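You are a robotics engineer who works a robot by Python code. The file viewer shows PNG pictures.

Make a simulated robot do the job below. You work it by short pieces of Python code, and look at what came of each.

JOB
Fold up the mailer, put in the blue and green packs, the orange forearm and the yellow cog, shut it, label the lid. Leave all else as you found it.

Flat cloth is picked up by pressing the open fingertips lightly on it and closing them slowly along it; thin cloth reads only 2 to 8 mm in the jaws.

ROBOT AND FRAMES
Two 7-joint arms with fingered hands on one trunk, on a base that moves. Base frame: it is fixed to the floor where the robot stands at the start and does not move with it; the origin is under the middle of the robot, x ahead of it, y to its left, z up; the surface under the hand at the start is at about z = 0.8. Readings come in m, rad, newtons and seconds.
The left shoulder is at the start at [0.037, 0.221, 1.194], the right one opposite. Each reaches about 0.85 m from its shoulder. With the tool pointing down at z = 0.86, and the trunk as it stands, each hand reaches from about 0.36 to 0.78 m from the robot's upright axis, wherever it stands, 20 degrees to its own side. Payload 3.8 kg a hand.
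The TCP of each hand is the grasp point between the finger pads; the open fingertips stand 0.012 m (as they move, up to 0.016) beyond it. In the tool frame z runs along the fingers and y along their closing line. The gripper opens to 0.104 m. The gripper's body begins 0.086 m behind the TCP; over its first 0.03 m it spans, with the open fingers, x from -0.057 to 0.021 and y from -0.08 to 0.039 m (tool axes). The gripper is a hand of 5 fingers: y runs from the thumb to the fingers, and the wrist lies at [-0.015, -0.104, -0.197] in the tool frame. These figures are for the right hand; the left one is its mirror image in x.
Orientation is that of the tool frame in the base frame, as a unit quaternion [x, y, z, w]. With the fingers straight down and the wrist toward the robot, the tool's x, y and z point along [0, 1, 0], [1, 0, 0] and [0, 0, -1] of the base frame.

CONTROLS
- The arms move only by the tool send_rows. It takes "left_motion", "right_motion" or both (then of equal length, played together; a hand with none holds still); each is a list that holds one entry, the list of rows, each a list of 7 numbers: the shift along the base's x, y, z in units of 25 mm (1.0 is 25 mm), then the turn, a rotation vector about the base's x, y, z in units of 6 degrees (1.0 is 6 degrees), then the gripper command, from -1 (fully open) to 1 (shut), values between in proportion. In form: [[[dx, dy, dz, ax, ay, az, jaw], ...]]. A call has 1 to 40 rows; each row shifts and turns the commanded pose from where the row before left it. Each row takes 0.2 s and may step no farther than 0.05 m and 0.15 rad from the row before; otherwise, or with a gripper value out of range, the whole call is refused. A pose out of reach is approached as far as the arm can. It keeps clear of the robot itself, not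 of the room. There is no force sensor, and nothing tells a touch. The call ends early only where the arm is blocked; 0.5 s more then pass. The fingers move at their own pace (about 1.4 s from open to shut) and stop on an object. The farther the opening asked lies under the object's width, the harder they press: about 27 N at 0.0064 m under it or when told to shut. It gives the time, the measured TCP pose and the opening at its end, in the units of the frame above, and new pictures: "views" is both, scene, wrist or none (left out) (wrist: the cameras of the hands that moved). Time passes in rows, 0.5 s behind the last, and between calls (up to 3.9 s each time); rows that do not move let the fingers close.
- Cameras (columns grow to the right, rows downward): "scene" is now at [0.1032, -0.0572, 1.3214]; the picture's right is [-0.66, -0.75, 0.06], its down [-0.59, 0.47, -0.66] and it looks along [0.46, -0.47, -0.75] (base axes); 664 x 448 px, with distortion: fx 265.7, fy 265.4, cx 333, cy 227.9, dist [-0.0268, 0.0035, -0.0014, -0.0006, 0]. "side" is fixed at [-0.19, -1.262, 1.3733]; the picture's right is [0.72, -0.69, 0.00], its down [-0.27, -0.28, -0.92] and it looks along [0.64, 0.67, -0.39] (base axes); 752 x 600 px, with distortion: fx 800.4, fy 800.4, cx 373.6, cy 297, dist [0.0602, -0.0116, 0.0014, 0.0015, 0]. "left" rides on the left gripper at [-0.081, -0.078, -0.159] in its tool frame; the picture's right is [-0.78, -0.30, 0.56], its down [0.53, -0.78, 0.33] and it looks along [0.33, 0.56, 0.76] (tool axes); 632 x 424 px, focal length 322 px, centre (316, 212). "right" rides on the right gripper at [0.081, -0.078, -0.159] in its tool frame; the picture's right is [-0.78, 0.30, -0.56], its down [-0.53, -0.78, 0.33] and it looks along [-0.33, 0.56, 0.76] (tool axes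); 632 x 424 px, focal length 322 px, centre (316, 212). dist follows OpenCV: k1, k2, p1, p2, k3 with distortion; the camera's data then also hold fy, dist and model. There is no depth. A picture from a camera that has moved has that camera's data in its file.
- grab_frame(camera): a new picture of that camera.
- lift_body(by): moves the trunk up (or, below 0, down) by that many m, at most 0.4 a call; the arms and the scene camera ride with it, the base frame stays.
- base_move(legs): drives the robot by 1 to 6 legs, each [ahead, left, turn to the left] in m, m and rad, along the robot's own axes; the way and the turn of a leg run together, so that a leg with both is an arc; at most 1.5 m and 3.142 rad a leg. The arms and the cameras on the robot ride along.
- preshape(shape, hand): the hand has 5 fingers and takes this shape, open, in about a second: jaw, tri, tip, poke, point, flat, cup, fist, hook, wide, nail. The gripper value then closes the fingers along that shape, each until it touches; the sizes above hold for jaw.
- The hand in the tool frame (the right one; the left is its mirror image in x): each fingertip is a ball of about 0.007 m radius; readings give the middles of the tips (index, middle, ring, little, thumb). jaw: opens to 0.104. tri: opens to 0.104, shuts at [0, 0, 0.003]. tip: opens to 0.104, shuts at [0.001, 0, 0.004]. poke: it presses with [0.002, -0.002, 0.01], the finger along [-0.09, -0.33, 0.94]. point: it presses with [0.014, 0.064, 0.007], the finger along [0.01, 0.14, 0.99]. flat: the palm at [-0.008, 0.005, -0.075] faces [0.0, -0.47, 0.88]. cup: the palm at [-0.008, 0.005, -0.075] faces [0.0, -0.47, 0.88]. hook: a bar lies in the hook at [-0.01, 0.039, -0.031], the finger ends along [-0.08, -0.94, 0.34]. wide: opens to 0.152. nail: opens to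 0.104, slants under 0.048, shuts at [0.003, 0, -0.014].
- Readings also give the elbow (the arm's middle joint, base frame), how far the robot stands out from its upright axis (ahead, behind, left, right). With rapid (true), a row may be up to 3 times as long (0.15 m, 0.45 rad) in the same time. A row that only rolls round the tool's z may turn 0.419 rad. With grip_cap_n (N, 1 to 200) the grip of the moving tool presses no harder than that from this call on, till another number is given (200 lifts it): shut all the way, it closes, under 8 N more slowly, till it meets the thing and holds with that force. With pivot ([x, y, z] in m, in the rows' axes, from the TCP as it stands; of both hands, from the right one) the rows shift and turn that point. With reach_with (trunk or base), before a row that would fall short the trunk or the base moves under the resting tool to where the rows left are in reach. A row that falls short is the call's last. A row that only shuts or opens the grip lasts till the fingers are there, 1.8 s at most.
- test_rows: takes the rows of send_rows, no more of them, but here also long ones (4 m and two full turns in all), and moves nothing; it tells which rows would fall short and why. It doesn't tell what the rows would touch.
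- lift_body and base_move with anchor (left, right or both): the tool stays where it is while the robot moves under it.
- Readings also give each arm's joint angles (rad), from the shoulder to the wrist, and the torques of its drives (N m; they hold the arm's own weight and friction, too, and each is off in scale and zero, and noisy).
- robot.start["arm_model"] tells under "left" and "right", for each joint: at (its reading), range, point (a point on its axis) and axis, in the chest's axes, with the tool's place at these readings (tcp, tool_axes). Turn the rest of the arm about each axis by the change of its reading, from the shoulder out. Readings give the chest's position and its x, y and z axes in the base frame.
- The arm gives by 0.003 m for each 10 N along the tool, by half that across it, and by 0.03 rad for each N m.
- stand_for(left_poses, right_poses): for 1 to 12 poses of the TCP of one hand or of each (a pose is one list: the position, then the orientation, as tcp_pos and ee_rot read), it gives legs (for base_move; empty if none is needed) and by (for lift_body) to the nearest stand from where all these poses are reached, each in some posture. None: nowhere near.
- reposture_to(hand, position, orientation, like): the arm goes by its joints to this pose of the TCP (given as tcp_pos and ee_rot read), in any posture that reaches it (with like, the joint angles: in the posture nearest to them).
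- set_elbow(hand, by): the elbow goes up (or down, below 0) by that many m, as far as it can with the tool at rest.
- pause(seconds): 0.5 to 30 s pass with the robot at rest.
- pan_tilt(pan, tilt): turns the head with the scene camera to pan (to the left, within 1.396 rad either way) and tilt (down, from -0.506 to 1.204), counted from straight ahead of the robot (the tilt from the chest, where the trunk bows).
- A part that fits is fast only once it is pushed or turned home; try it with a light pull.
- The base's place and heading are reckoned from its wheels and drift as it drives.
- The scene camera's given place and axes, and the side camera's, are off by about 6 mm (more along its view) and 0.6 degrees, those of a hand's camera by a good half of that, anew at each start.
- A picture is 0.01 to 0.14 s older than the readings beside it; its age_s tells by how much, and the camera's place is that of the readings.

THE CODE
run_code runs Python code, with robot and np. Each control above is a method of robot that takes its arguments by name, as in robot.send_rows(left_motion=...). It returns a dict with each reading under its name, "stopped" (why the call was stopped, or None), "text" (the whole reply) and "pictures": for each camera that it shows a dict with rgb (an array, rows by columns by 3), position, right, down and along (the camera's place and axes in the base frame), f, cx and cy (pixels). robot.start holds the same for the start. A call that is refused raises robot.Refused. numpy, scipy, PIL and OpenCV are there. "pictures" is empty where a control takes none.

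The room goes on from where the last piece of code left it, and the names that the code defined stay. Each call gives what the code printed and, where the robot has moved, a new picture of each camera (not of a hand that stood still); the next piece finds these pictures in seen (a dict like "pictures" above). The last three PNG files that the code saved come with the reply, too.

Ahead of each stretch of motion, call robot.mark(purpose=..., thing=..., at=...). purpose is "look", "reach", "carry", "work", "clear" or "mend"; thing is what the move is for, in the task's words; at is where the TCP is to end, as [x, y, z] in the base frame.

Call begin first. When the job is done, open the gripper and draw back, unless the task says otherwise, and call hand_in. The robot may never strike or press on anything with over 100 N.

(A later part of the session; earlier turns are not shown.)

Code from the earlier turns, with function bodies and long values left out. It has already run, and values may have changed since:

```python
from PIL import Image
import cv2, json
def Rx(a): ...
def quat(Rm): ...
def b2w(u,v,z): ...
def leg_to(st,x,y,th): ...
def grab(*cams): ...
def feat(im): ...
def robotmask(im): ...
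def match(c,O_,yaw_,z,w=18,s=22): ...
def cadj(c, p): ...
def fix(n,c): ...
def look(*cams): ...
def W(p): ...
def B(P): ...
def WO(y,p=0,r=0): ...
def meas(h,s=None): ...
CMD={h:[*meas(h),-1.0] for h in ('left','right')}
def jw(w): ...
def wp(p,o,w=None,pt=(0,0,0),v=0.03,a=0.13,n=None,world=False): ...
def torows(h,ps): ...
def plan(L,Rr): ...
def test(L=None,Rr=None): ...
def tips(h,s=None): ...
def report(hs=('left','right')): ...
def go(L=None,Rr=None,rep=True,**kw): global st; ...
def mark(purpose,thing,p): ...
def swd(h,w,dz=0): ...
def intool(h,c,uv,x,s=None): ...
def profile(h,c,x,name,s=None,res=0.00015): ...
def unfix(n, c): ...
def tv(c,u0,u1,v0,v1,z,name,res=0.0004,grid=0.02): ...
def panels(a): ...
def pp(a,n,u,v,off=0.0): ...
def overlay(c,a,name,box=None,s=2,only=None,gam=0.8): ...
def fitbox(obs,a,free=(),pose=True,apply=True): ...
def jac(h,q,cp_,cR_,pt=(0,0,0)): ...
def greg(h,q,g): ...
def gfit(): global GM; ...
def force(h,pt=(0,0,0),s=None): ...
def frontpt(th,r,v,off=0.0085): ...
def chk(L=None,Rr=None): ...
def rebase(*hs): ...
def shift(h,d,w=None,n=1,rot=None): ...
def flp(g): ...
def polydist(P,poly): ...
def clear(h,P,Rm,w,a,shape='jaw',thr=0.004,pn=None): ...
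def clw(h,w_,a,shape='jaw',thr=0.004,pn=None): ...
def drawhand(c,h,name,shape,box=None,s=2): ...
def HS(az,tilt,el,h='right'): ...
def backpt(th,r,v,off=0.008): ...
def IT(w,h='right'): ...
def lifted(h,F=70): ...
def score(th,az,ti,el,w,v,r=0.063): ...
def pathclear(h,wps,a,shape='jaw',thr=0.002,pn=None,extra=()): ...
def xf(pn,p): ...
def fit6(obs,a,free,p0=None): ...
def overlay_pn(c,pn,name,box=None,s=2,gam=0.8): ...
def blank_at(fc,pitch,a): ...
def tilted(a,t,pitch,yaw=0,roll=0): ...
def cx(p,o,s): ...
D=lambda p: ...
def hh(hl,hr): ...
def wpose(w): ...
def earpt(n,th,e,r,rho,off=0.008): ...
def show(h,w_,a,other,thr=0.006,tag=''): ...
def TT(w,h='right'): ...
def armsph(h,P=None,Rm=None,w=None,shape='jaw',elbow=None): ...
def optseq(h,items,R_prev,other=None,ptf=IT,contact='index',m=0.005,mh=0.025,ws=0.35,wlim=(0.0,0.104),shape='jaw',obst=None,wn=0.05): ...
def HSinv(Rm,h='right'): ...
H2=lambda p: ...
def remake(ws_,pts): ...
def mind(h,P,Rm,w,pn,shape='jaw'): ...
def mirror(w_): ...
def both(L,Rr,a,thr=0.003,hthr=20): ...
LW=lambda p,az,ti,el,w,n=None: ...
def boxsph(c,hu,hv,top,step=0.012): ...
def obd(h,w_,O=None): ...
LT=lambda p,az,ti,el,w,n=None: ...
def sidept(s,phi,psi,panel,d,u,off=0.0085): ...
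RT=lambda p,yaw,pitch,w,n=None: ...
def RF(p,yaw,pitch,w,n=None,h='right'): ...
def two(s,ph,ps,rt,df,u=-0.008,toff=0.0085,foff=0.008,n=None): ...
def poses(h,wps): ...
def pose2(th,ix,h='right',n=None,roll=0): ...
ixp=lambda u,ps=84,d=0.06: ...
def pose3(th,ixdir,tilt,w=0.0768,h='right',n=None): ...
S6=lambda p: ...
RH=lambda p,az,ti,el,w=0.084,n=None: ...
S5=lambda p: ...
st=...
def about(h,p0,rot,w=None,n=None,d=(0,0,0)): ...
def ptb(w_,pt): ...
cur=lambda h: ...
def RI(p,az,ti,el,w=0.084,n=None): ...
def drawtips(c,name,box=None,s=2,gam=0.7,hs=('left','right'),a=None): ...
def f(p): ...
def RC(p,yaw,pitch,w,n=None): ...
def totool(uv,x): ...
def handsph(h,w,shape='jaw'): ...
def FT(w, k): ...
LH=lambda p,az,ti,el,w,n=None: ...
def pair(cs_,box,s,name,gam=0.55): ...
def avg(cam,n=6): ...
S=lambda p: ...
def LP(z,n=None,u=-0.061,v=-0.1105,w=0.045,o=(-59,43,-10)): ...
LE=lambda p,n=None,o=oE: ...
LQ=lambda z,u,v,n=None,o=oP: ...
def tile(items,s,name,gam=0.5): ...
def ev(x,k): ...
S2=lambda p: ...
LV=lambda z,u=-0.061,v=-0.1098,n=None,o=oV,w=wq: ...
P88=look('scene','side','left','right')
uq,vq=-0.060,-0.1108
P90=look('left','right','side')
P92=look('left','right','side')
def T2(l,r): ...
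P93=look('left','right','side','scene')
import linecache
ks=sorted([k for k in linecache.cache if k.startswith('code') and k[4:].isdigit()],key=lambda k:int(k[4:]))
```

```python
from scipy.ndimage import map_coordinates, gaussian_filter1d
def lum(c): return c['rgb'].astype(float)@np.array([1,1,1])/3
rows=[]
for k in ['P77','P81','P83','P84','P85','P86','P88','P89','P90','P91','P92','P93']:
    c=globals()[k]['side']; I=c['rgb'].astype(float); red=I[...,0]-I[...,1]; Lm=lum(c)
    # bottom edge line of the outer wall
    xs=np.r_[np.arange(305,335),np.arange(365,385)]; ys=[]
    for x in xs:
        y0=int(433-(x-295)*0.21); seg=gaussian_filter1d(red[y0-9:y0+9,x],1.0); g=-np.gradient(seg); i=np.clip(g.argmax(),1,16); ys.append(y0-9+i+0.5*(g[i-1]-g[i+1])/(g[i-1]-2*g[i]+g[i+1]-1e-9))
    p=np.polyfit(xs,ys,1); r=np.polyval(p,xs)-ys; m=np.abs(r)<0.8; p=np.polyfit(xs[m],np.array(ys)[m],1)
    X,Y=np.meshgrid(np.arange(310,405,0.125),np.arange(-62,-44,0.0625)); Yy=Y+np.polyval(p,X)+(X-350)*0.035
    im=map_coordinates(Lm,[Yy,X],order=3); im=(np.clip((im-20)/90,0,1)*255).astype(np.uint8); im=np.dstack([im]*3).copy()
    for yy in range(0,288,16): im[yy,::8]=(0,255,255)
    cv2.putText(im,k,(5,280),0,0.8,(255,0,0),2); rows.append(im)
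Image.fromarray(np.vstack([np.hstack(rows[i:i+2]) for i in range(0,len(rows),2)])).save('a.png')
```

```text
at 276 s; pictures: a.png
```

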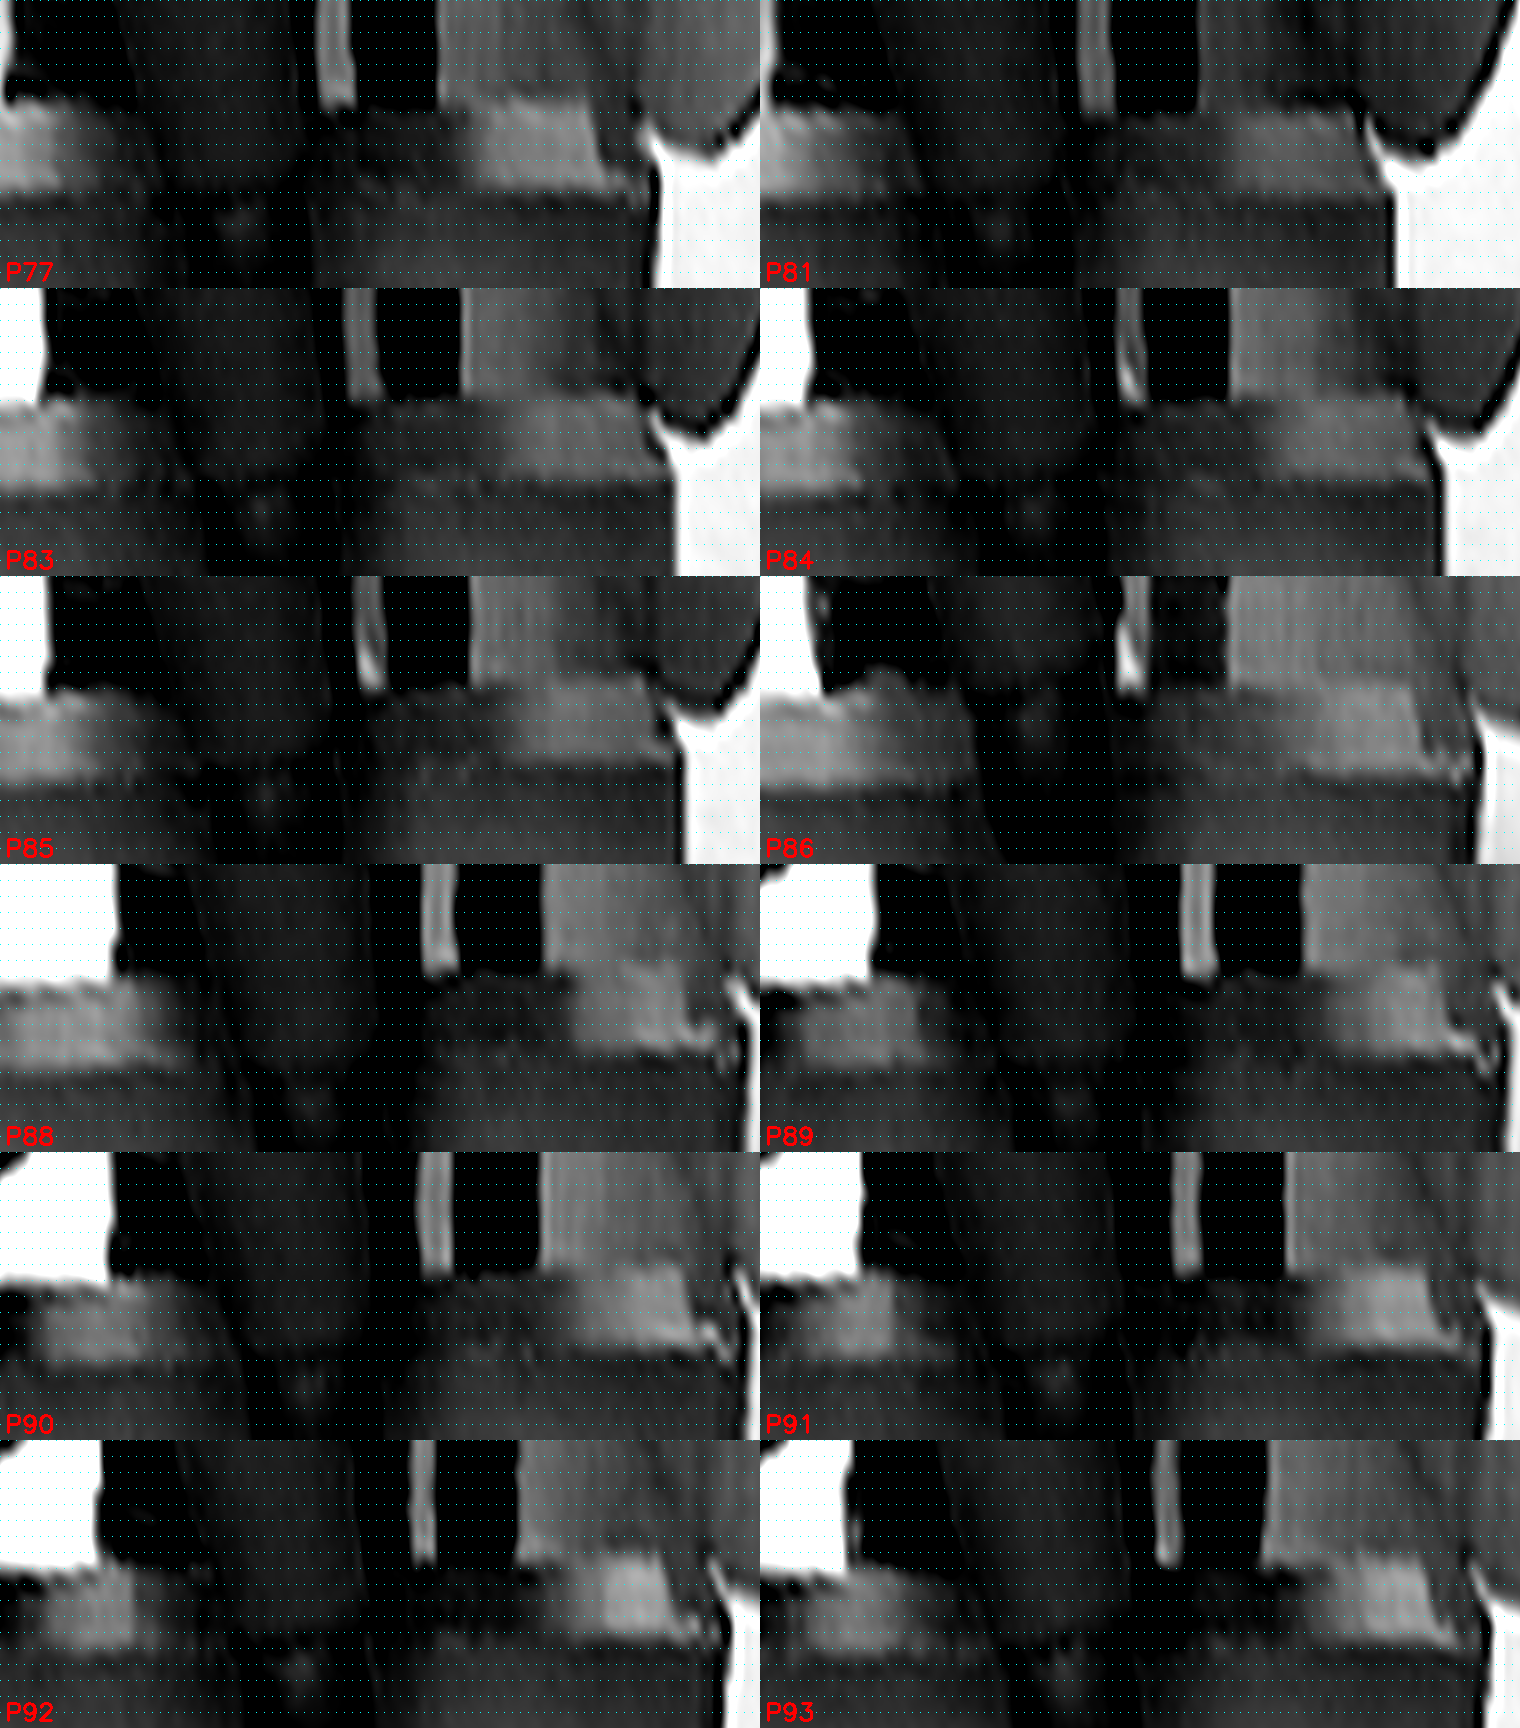

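```python
nom=lambda: B(meas('left')[0]+meas('left')[1]@FT(0.055,'m'))
print(nom(),tips('left')[1],B(CMD['left'][0]+CMD['left'][1]@FT(0.055,'m')))
w_=LV(0.064,uq-0.002,vq+0.0015,n=4)
mark('work','mailer right inner wall: press its top down',w_)
go([w_,1],None,rep=False)
print(nom(),tips('left')[1], force('left')[0],force('right')[0], tips('right')[[0,1,2,4]],st['left_fingertips'])
P94=look('left','right','side','scene')
pair([P93['left'],P94['left']],(260,200,380,300),5,'a.png',gam=0.5)
pair([P93['right'],P94['right']],(180,110,380,310),3,'b.png',gam=0.5)
pair([P93['side'],P94['side']],(330,340,420,450),6,'c.png',gam=0.5)
```

```text
[-0.06   -0.1095  0.0843] [-0.0596 -0.1091  0.0853] [-0.06   -0.1103  0.079 ]
[-0.0591 -0.1095  0.0833] [-0.0587 -0.1088  0.0853] [ 2.2  1.  29.1] [-0.2 -0.8  1.4] [[-0.0087 -0.0897  0.0233]
 [ 0.0081 -0.0891  0.0233]
 [ 0.0247 -0.0877  0.0273]
 [-0.0044 -0.135   0.03  ]] [[-0.0047, 0.0355, 0.0048], [0.0114, 0.035, 0.0024], [0.0278, 0.0353, -0.0005], [0.0414, 0.0369, -0.0116], [0.0005, -0.0354, 0.0041]]
at 278 s; pictures: scene, left, side, a.png, b.png, c.png
```

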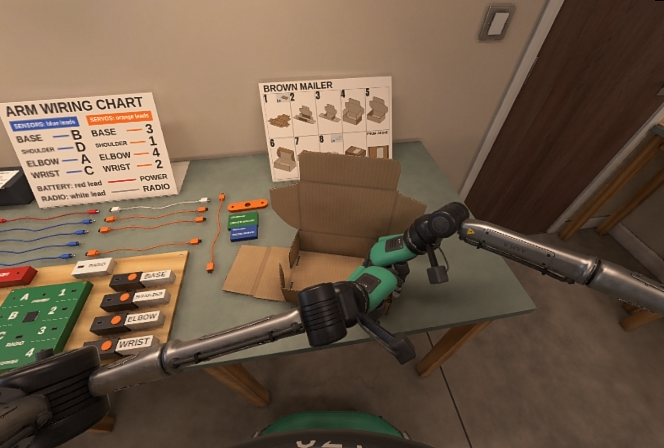

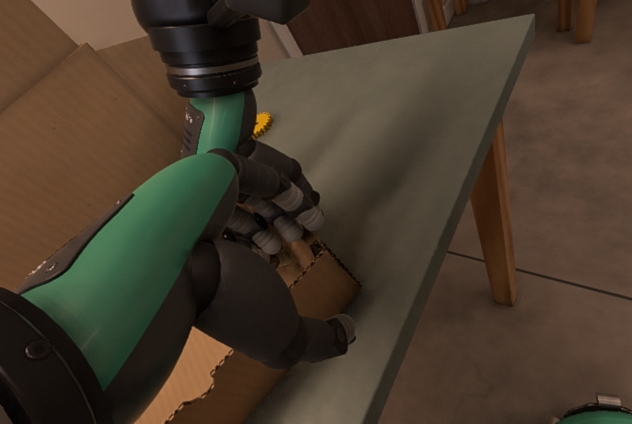

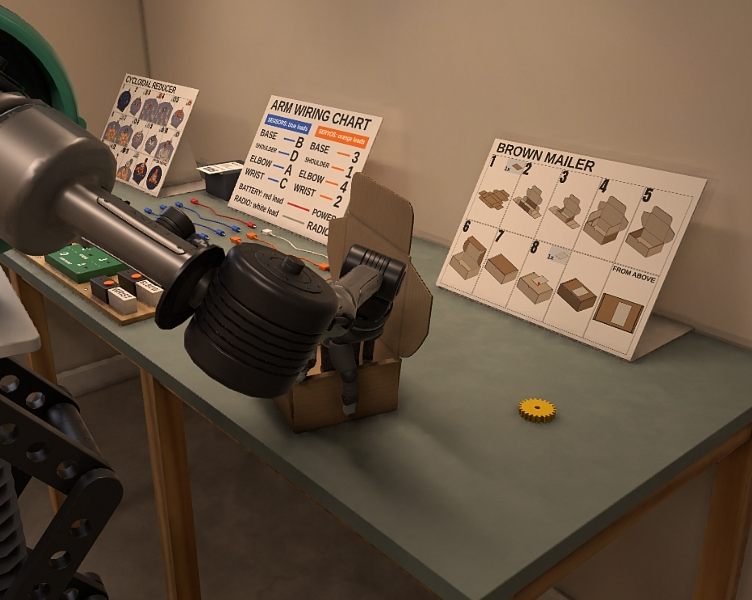

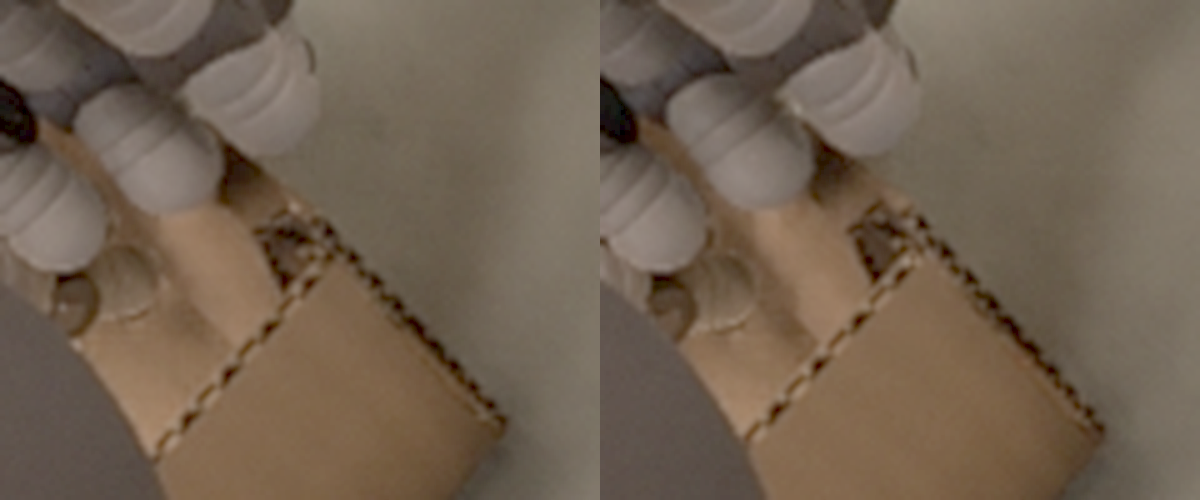

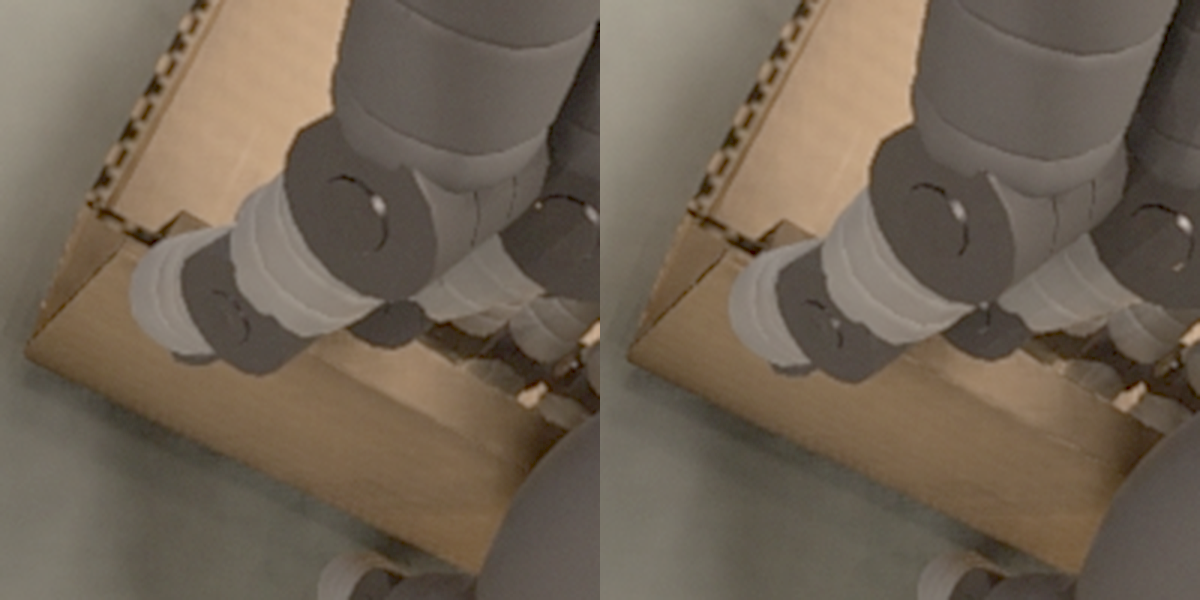

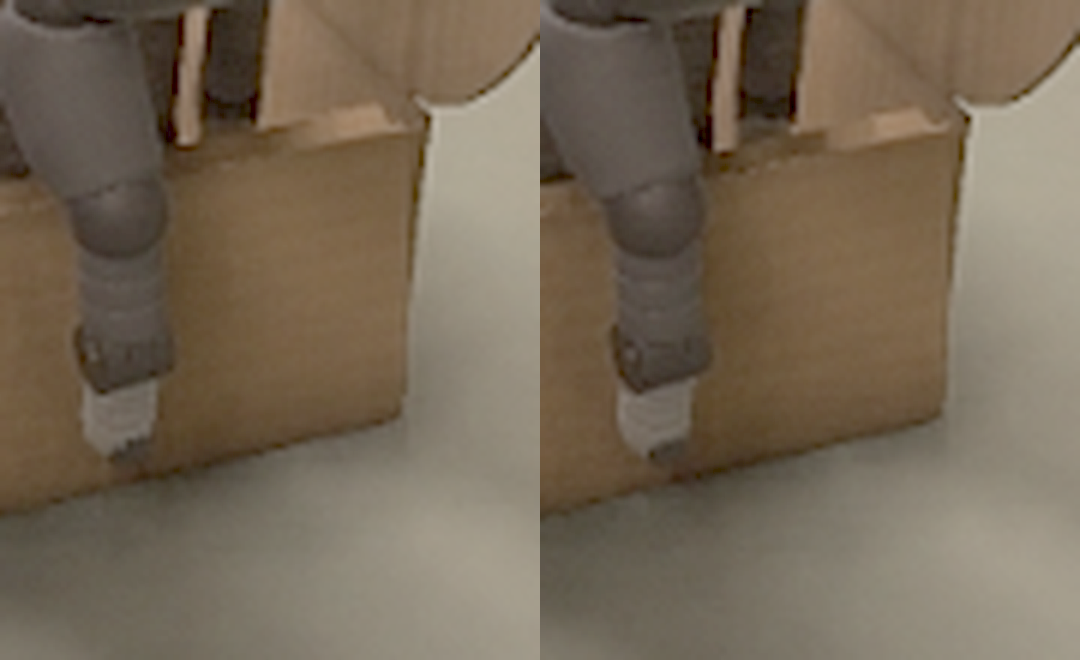

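```python
w_=shift('right',(0,0,-0.002),0.002,n=7)
mark('work','mailer right inner wall: press it out against the ears',w_)
go(None,[w_,2],rep=False)
print(nom(),tips('left')[1], force('left')[0],force('right')[0], tips('right')[[0,1,2,4]],st['right_grip_width'],st['right_fingertips'])
P95=look('left','right','side','scene')
pair([P94['left'],P95['left']],(260,200,380,300),5,'a.png',gam=0.5)
pair([P94['right'],P95['right']],(180,110,380,310),3,'b.png',gam=0.5)
pair([P94['side'],P95['side']],(330,340,420,450),6,'c.png',gam=0.5)
```

```text
[-0.06   -0.1101  0.0849] [-0.0592 -0.111   0.0855] [ 2.4  1.9 32.4] [-0.8 -2.4  4.5] [[-0.0065 -0.0968  0.023 ]
 [ 0.0107 -0.0943  0.0226]
 [ 0.0284 -0.094   0.026 ]
 [-0.0016 -0.1222  0.029 ]] 0.0195 [[0.0061, 0.0147, 0.0039], [-0.011, 0.0174, 0.0039], [-0.0287, 0.0175, 0.0005], [-0.0427, 0.0149, -0.012], [0.0009, -0.0112, 0.0015]]
at 280 s; pictures: scene, right, side, a.png, b.png, c.png
```

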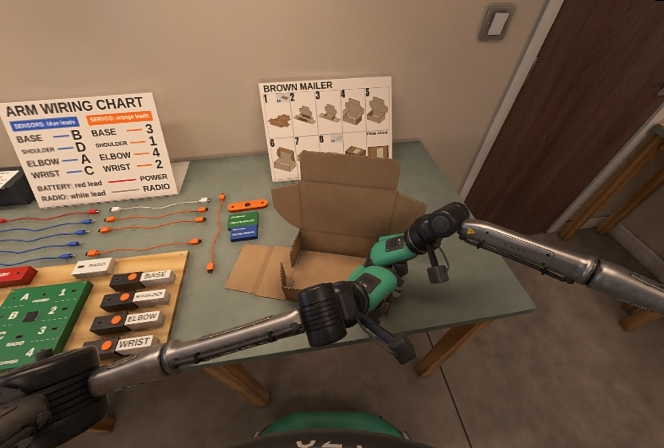

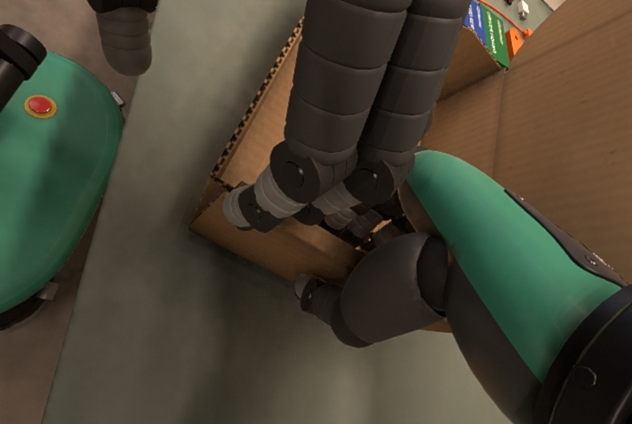

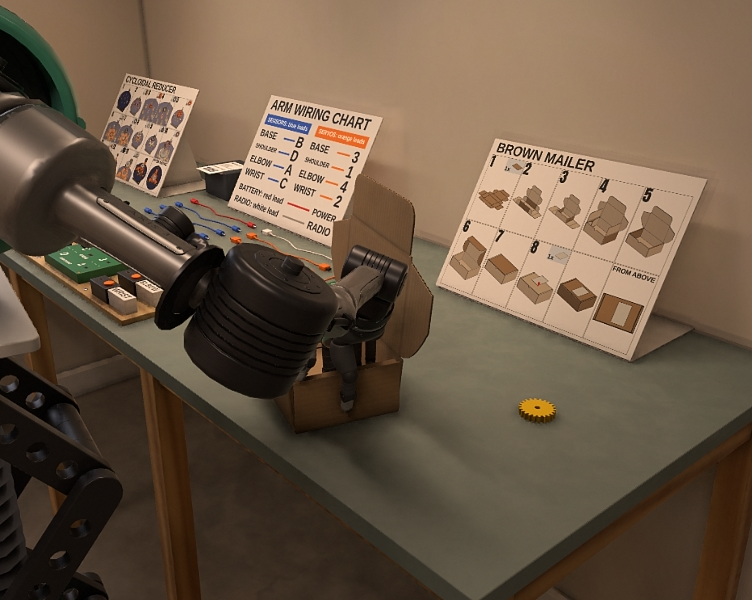

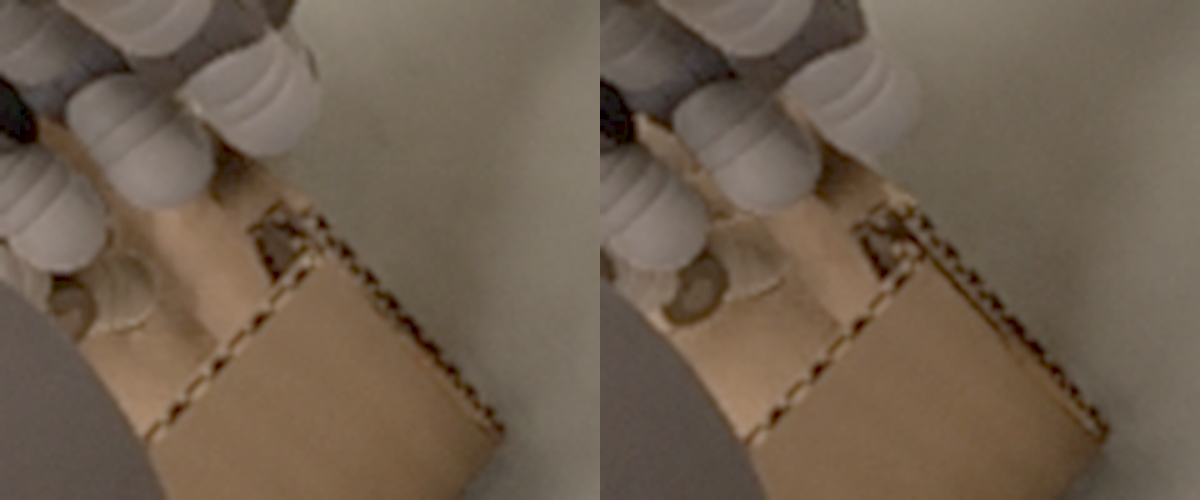

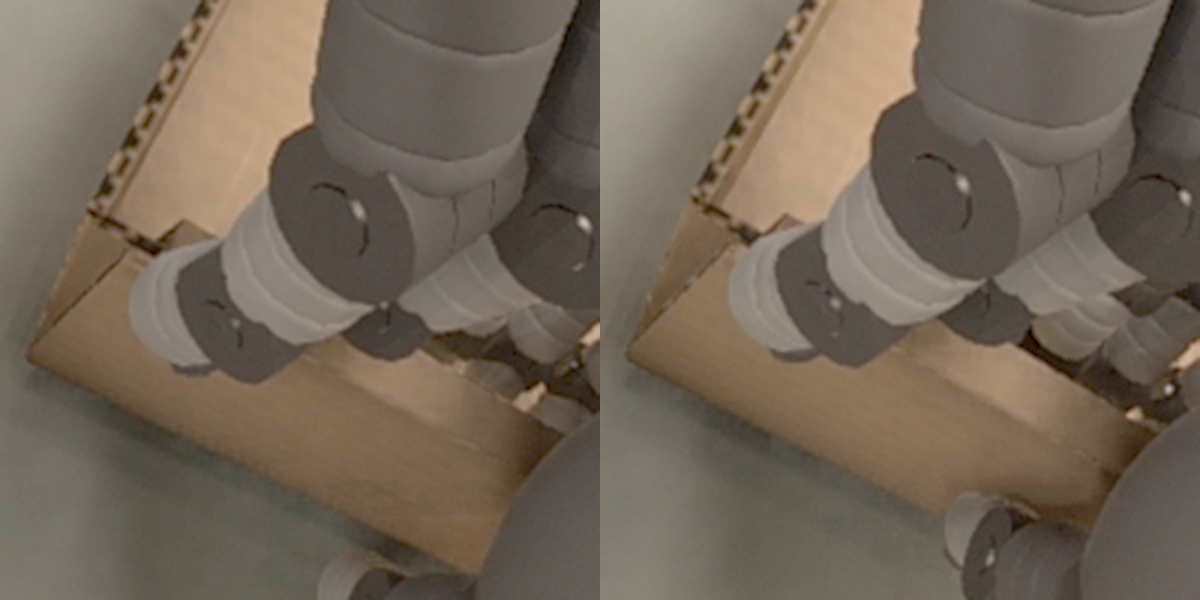

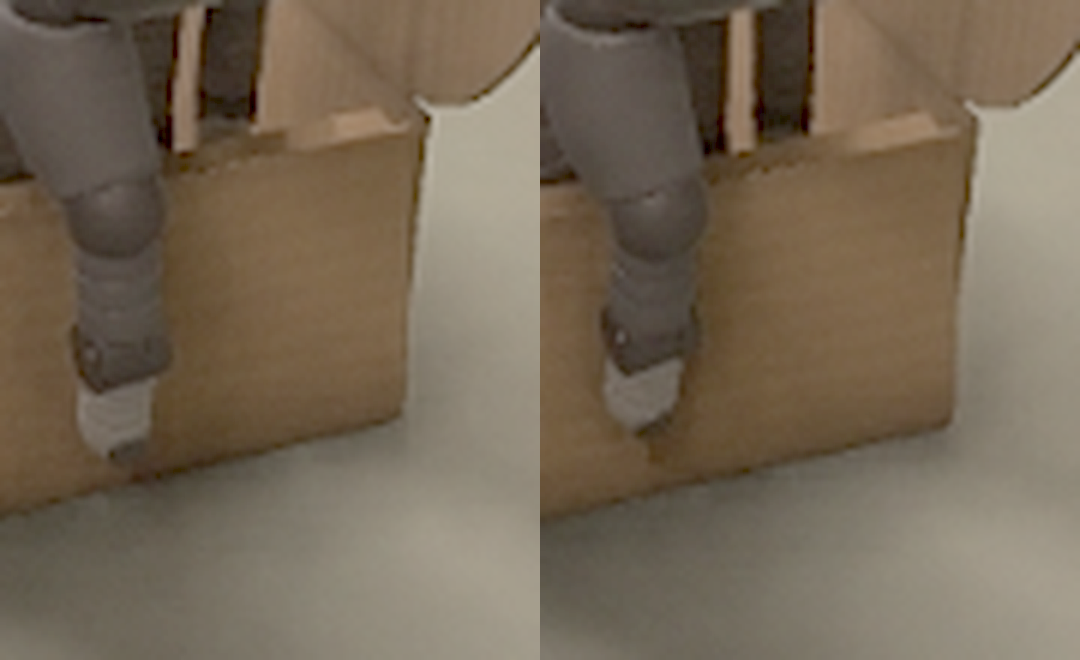

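```python
def gap(): 
    f=np.array(st['right_fingertips']); return ((f[:3,1]-f[4,1]-0.014)*1000).round(1)
print(gap())
for z in (0.067,0.070,0.073):
    go([LV(z,uq-0.0015,vq+0.0012,n=2)],None,rep=False)
    print(z,nom(),tips('left')[1], force('left')[0],force('right')[0],gap(),st['right_grip_width'])
    if gap().mean()<11.3: break
P96=look('left','right','side','scene')
pair([P95['left'],P96['left']],(260,200,380,300),5,'a.png',gam=0.5)
pair([P95['right'],P96['right']],(180,110,380,310),3,'b.png',gam=0.5)
pair([P95['side'],P96['side']],(330,340,420,450),6,'c.png',gam=0.5)
```

```text
[11.9 14.6 14.7]
0.067 [-0.0584 -0.1106  0.0868] [-0.0587 -0.1112  0.0873] [ 3.1  2.  28. ] [-1.  -3.   4.7] [11.9 13.6 14.6] 0.0191
0.07 [-0.0581 -0.1094  0.0863] [-0.0583 -0.11    0.0868] [ 3.2  3.1 25.9] [-0.6 -4.6  4.8] [5.3 7.3 8.2] 0.0152
at 282 s; pictures: scene, right, side, a.png, b.png, c.png
```

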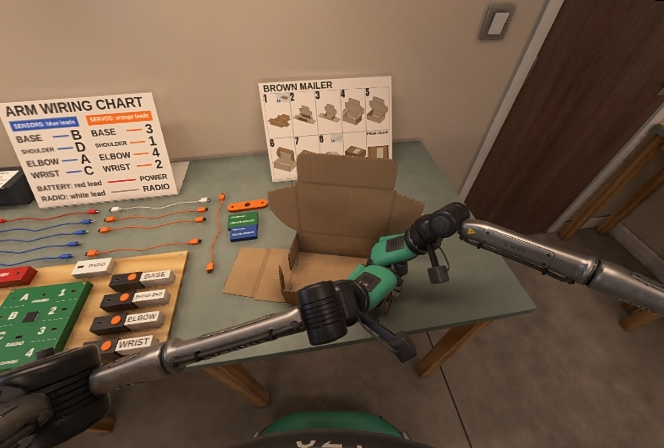

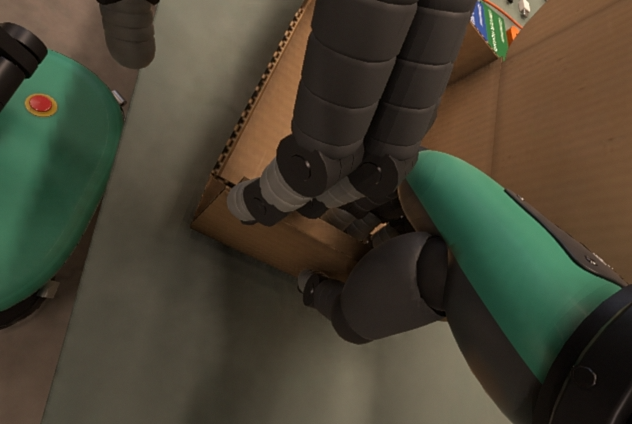

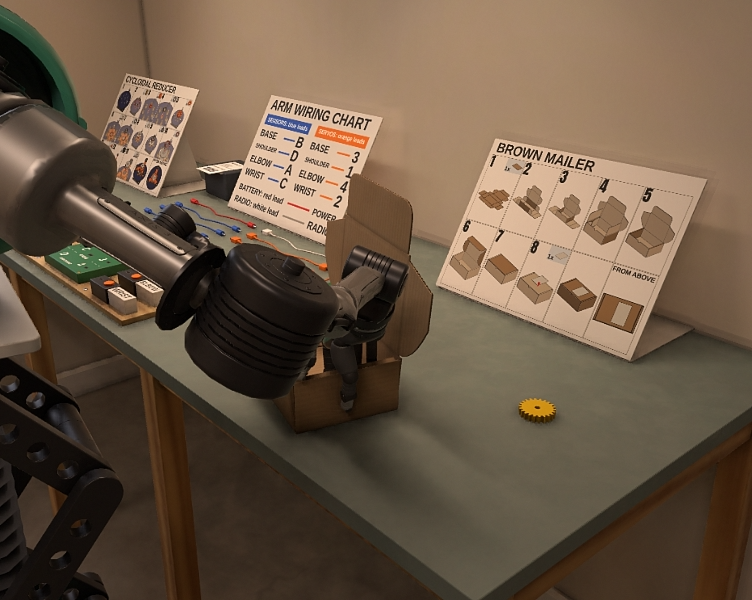

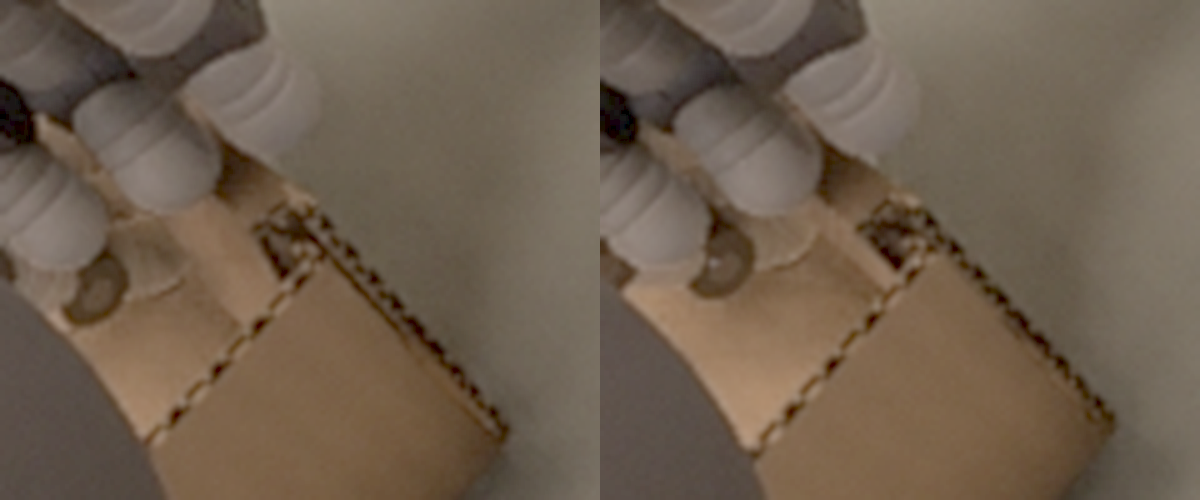

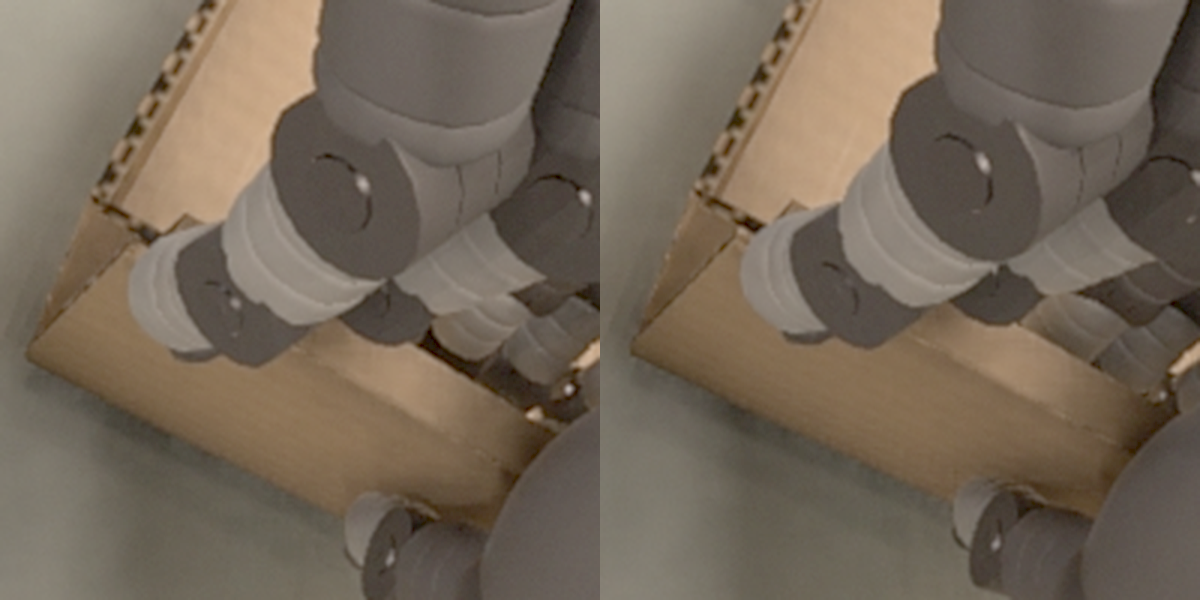

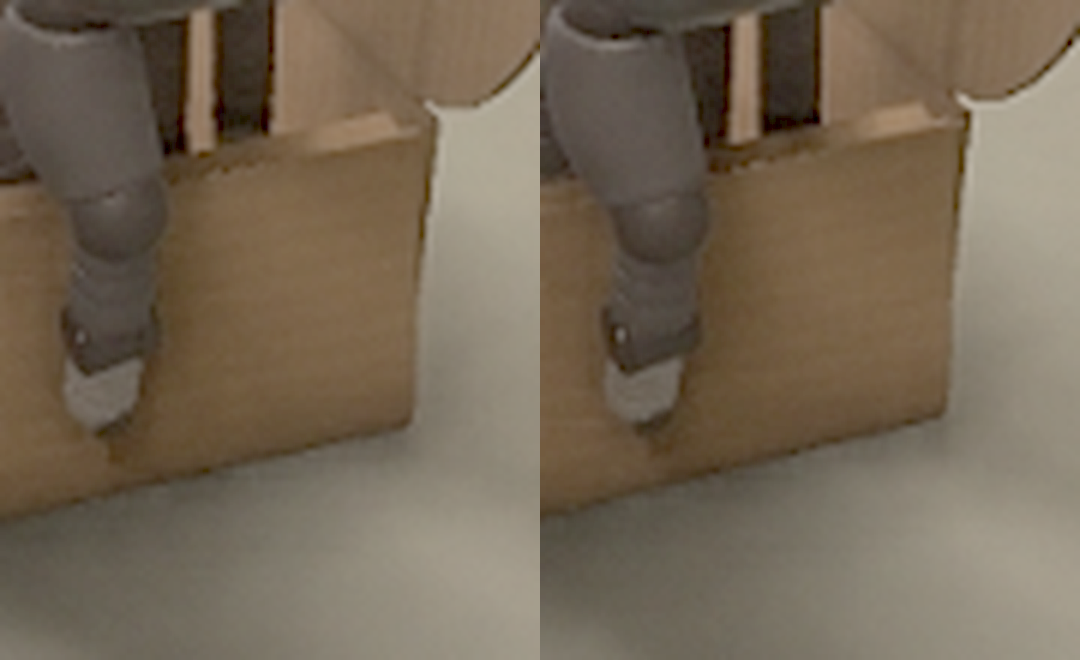

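```python
def band(cs_,names,fn='a.png'):
    rows=[]
    for c,k in zip(cs_,names):
        I=c['rgb'].astype(float); red=I[...,0]-I[...,1]; Lm=lum(c)
        xs=np.r_[np.arange(305,335),np.arange(365,385)]; ys=[]
        for x in xs:
            y0=int(433-(x-295)*0.21); seg=gaussian_filter1d(red[y0-9:y0+9,x],1.0); g=-np.gradient(seg); i=np.clip(g.argmax(),1,16); ys.append(y0-9+i+0.5*(g[i-1]-g[i+1])/(g[i-1]-2*g[i]+g[i+1]-1e-9))
        p=np.polyfit(xs,ys,1); r=np.polyval(p,xs)-ys; m=np.abs(r)<0.8; p=np.polyfit(xs[m],np.array(ys)[m],1)
        X,Y=np.meshgrid(np.arange(310,405,0.125),np.arange(-62,-44,0.0625)); Yy=Y+np.polyval(p,X)+(X-350)*0.035
        im=map_coordinates(Lm,[Yy,X],order=3); im=(np.clip((im-20)/90,0,1)*255).astype(np.uint8); im=np.dstack([im]*3).copy()
        for yy in range(0,288,16): im[yy,::8]=(0,255,255)
        cv2.putText(im,k,(5,280),0,0.8,(255,0,0),2); rows.append(im)
    if len(rows)%2: rows.append(rows[-1]*0)
    Image.fromarray(np.vstack([np.hstack(rows[i:i+2]) for i in range(0,len(rows),2)])).save(fn)
Pa={n:avg(n,8) for n in ['left','right','side']}
band([P88['side'],P90['side'],P93['side'],P94['side'],P95['side'],Pa['side']],['P88','P90','P93','P94','P95','now'])
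overlay(Pa['left'],None,'b.png',(295,225,345,275),20,gam=0.45)
```

```text
at 282 s; pictures: a.png, b.png
```

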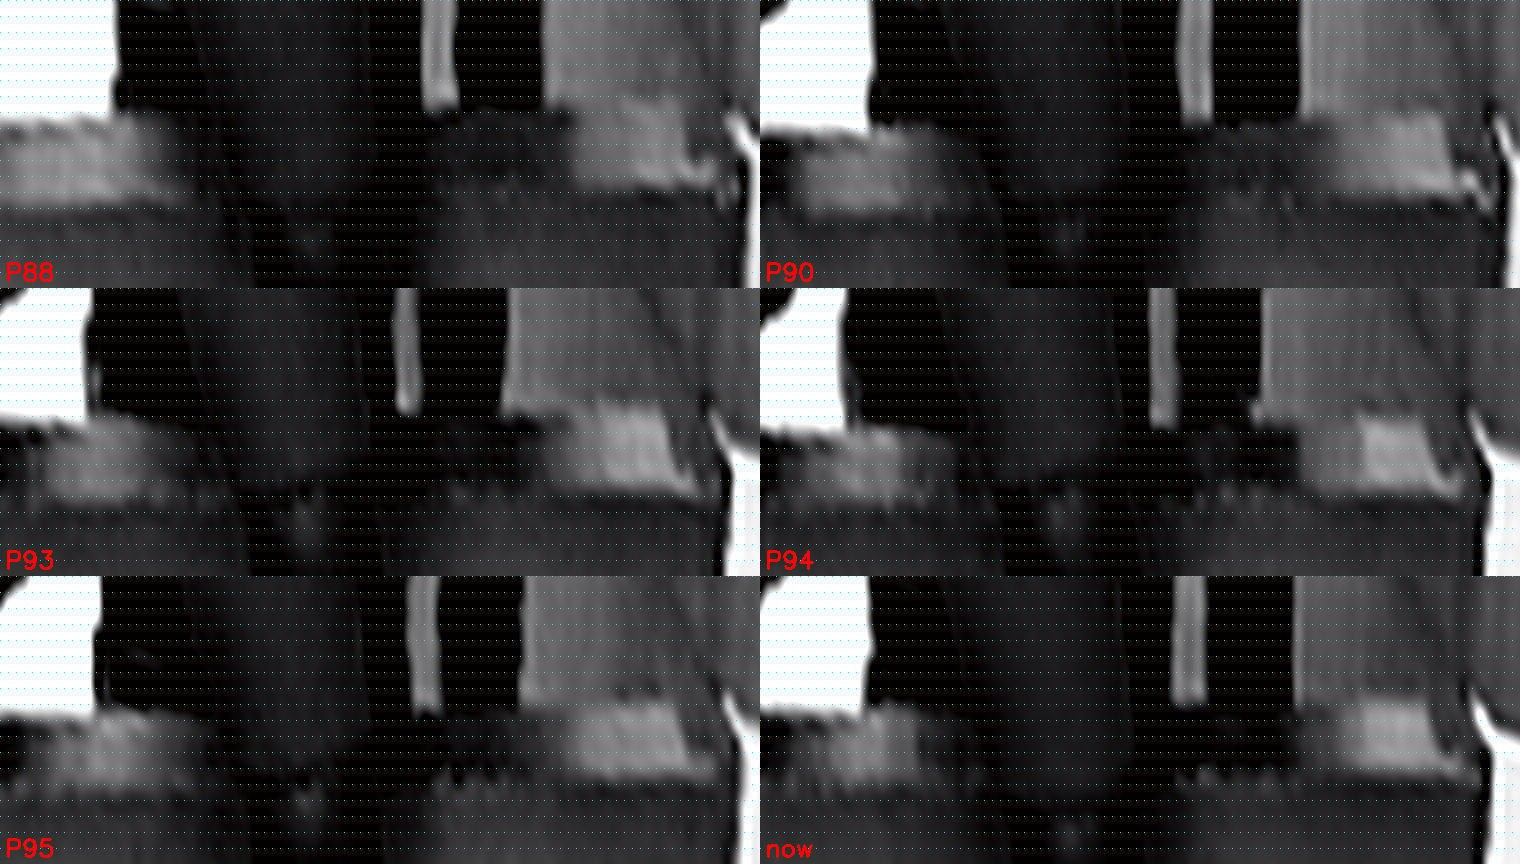

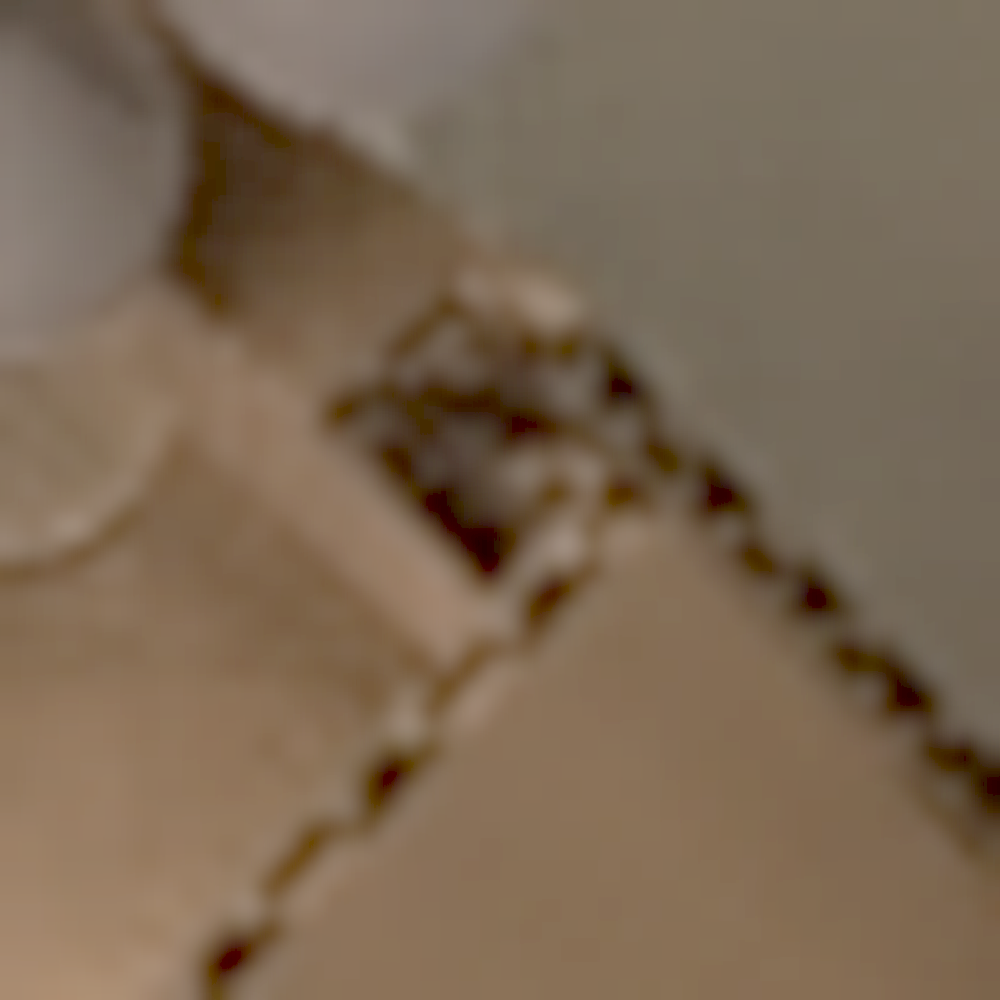

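```python
go([LV(0.060,uq-0.002,vq+0.0015,n=3),1],None,rep=False)
print(nom(),tips('left')[1], force('left')[0],force('right')[0],gap(),st['right_grip_width'])
P97=look('left','right','side')
go(None,[shift('right',(0,0,0),0.032,n=3),2],rep=False)
print(nom(),tips('left')[1], force('left')[0],force('right')[0],gap(),st['right_grip_width'])
P98=look('left','right','side','scene')
pair([P96['left'],P97['left'],P98['left']],(260,200,380,300),4,'a.png',gam=0.5)
band([Pa['side'],P97['side'],P98['side']],['P96','P97','P98'],'b.png')
```

```text
[-0.058  -0.1099  0.0836] [-0.057  -0.1098  0.0867] [ 3.5  4.2 37.9] [ 0.2 -4.8  4.2] [5.9 7.6 8.5] 0.0136
[-0.0583 -0.1102  0.084 ] [-0.0576 -0.1096  0.0847] [ 3.7  2.8 37.4] [-0.2 -0.8  0.6] [32.9 33.2 32.7] 0.0327
at 286 s; pictures: scene, right, left, side, a.png, b.png
```

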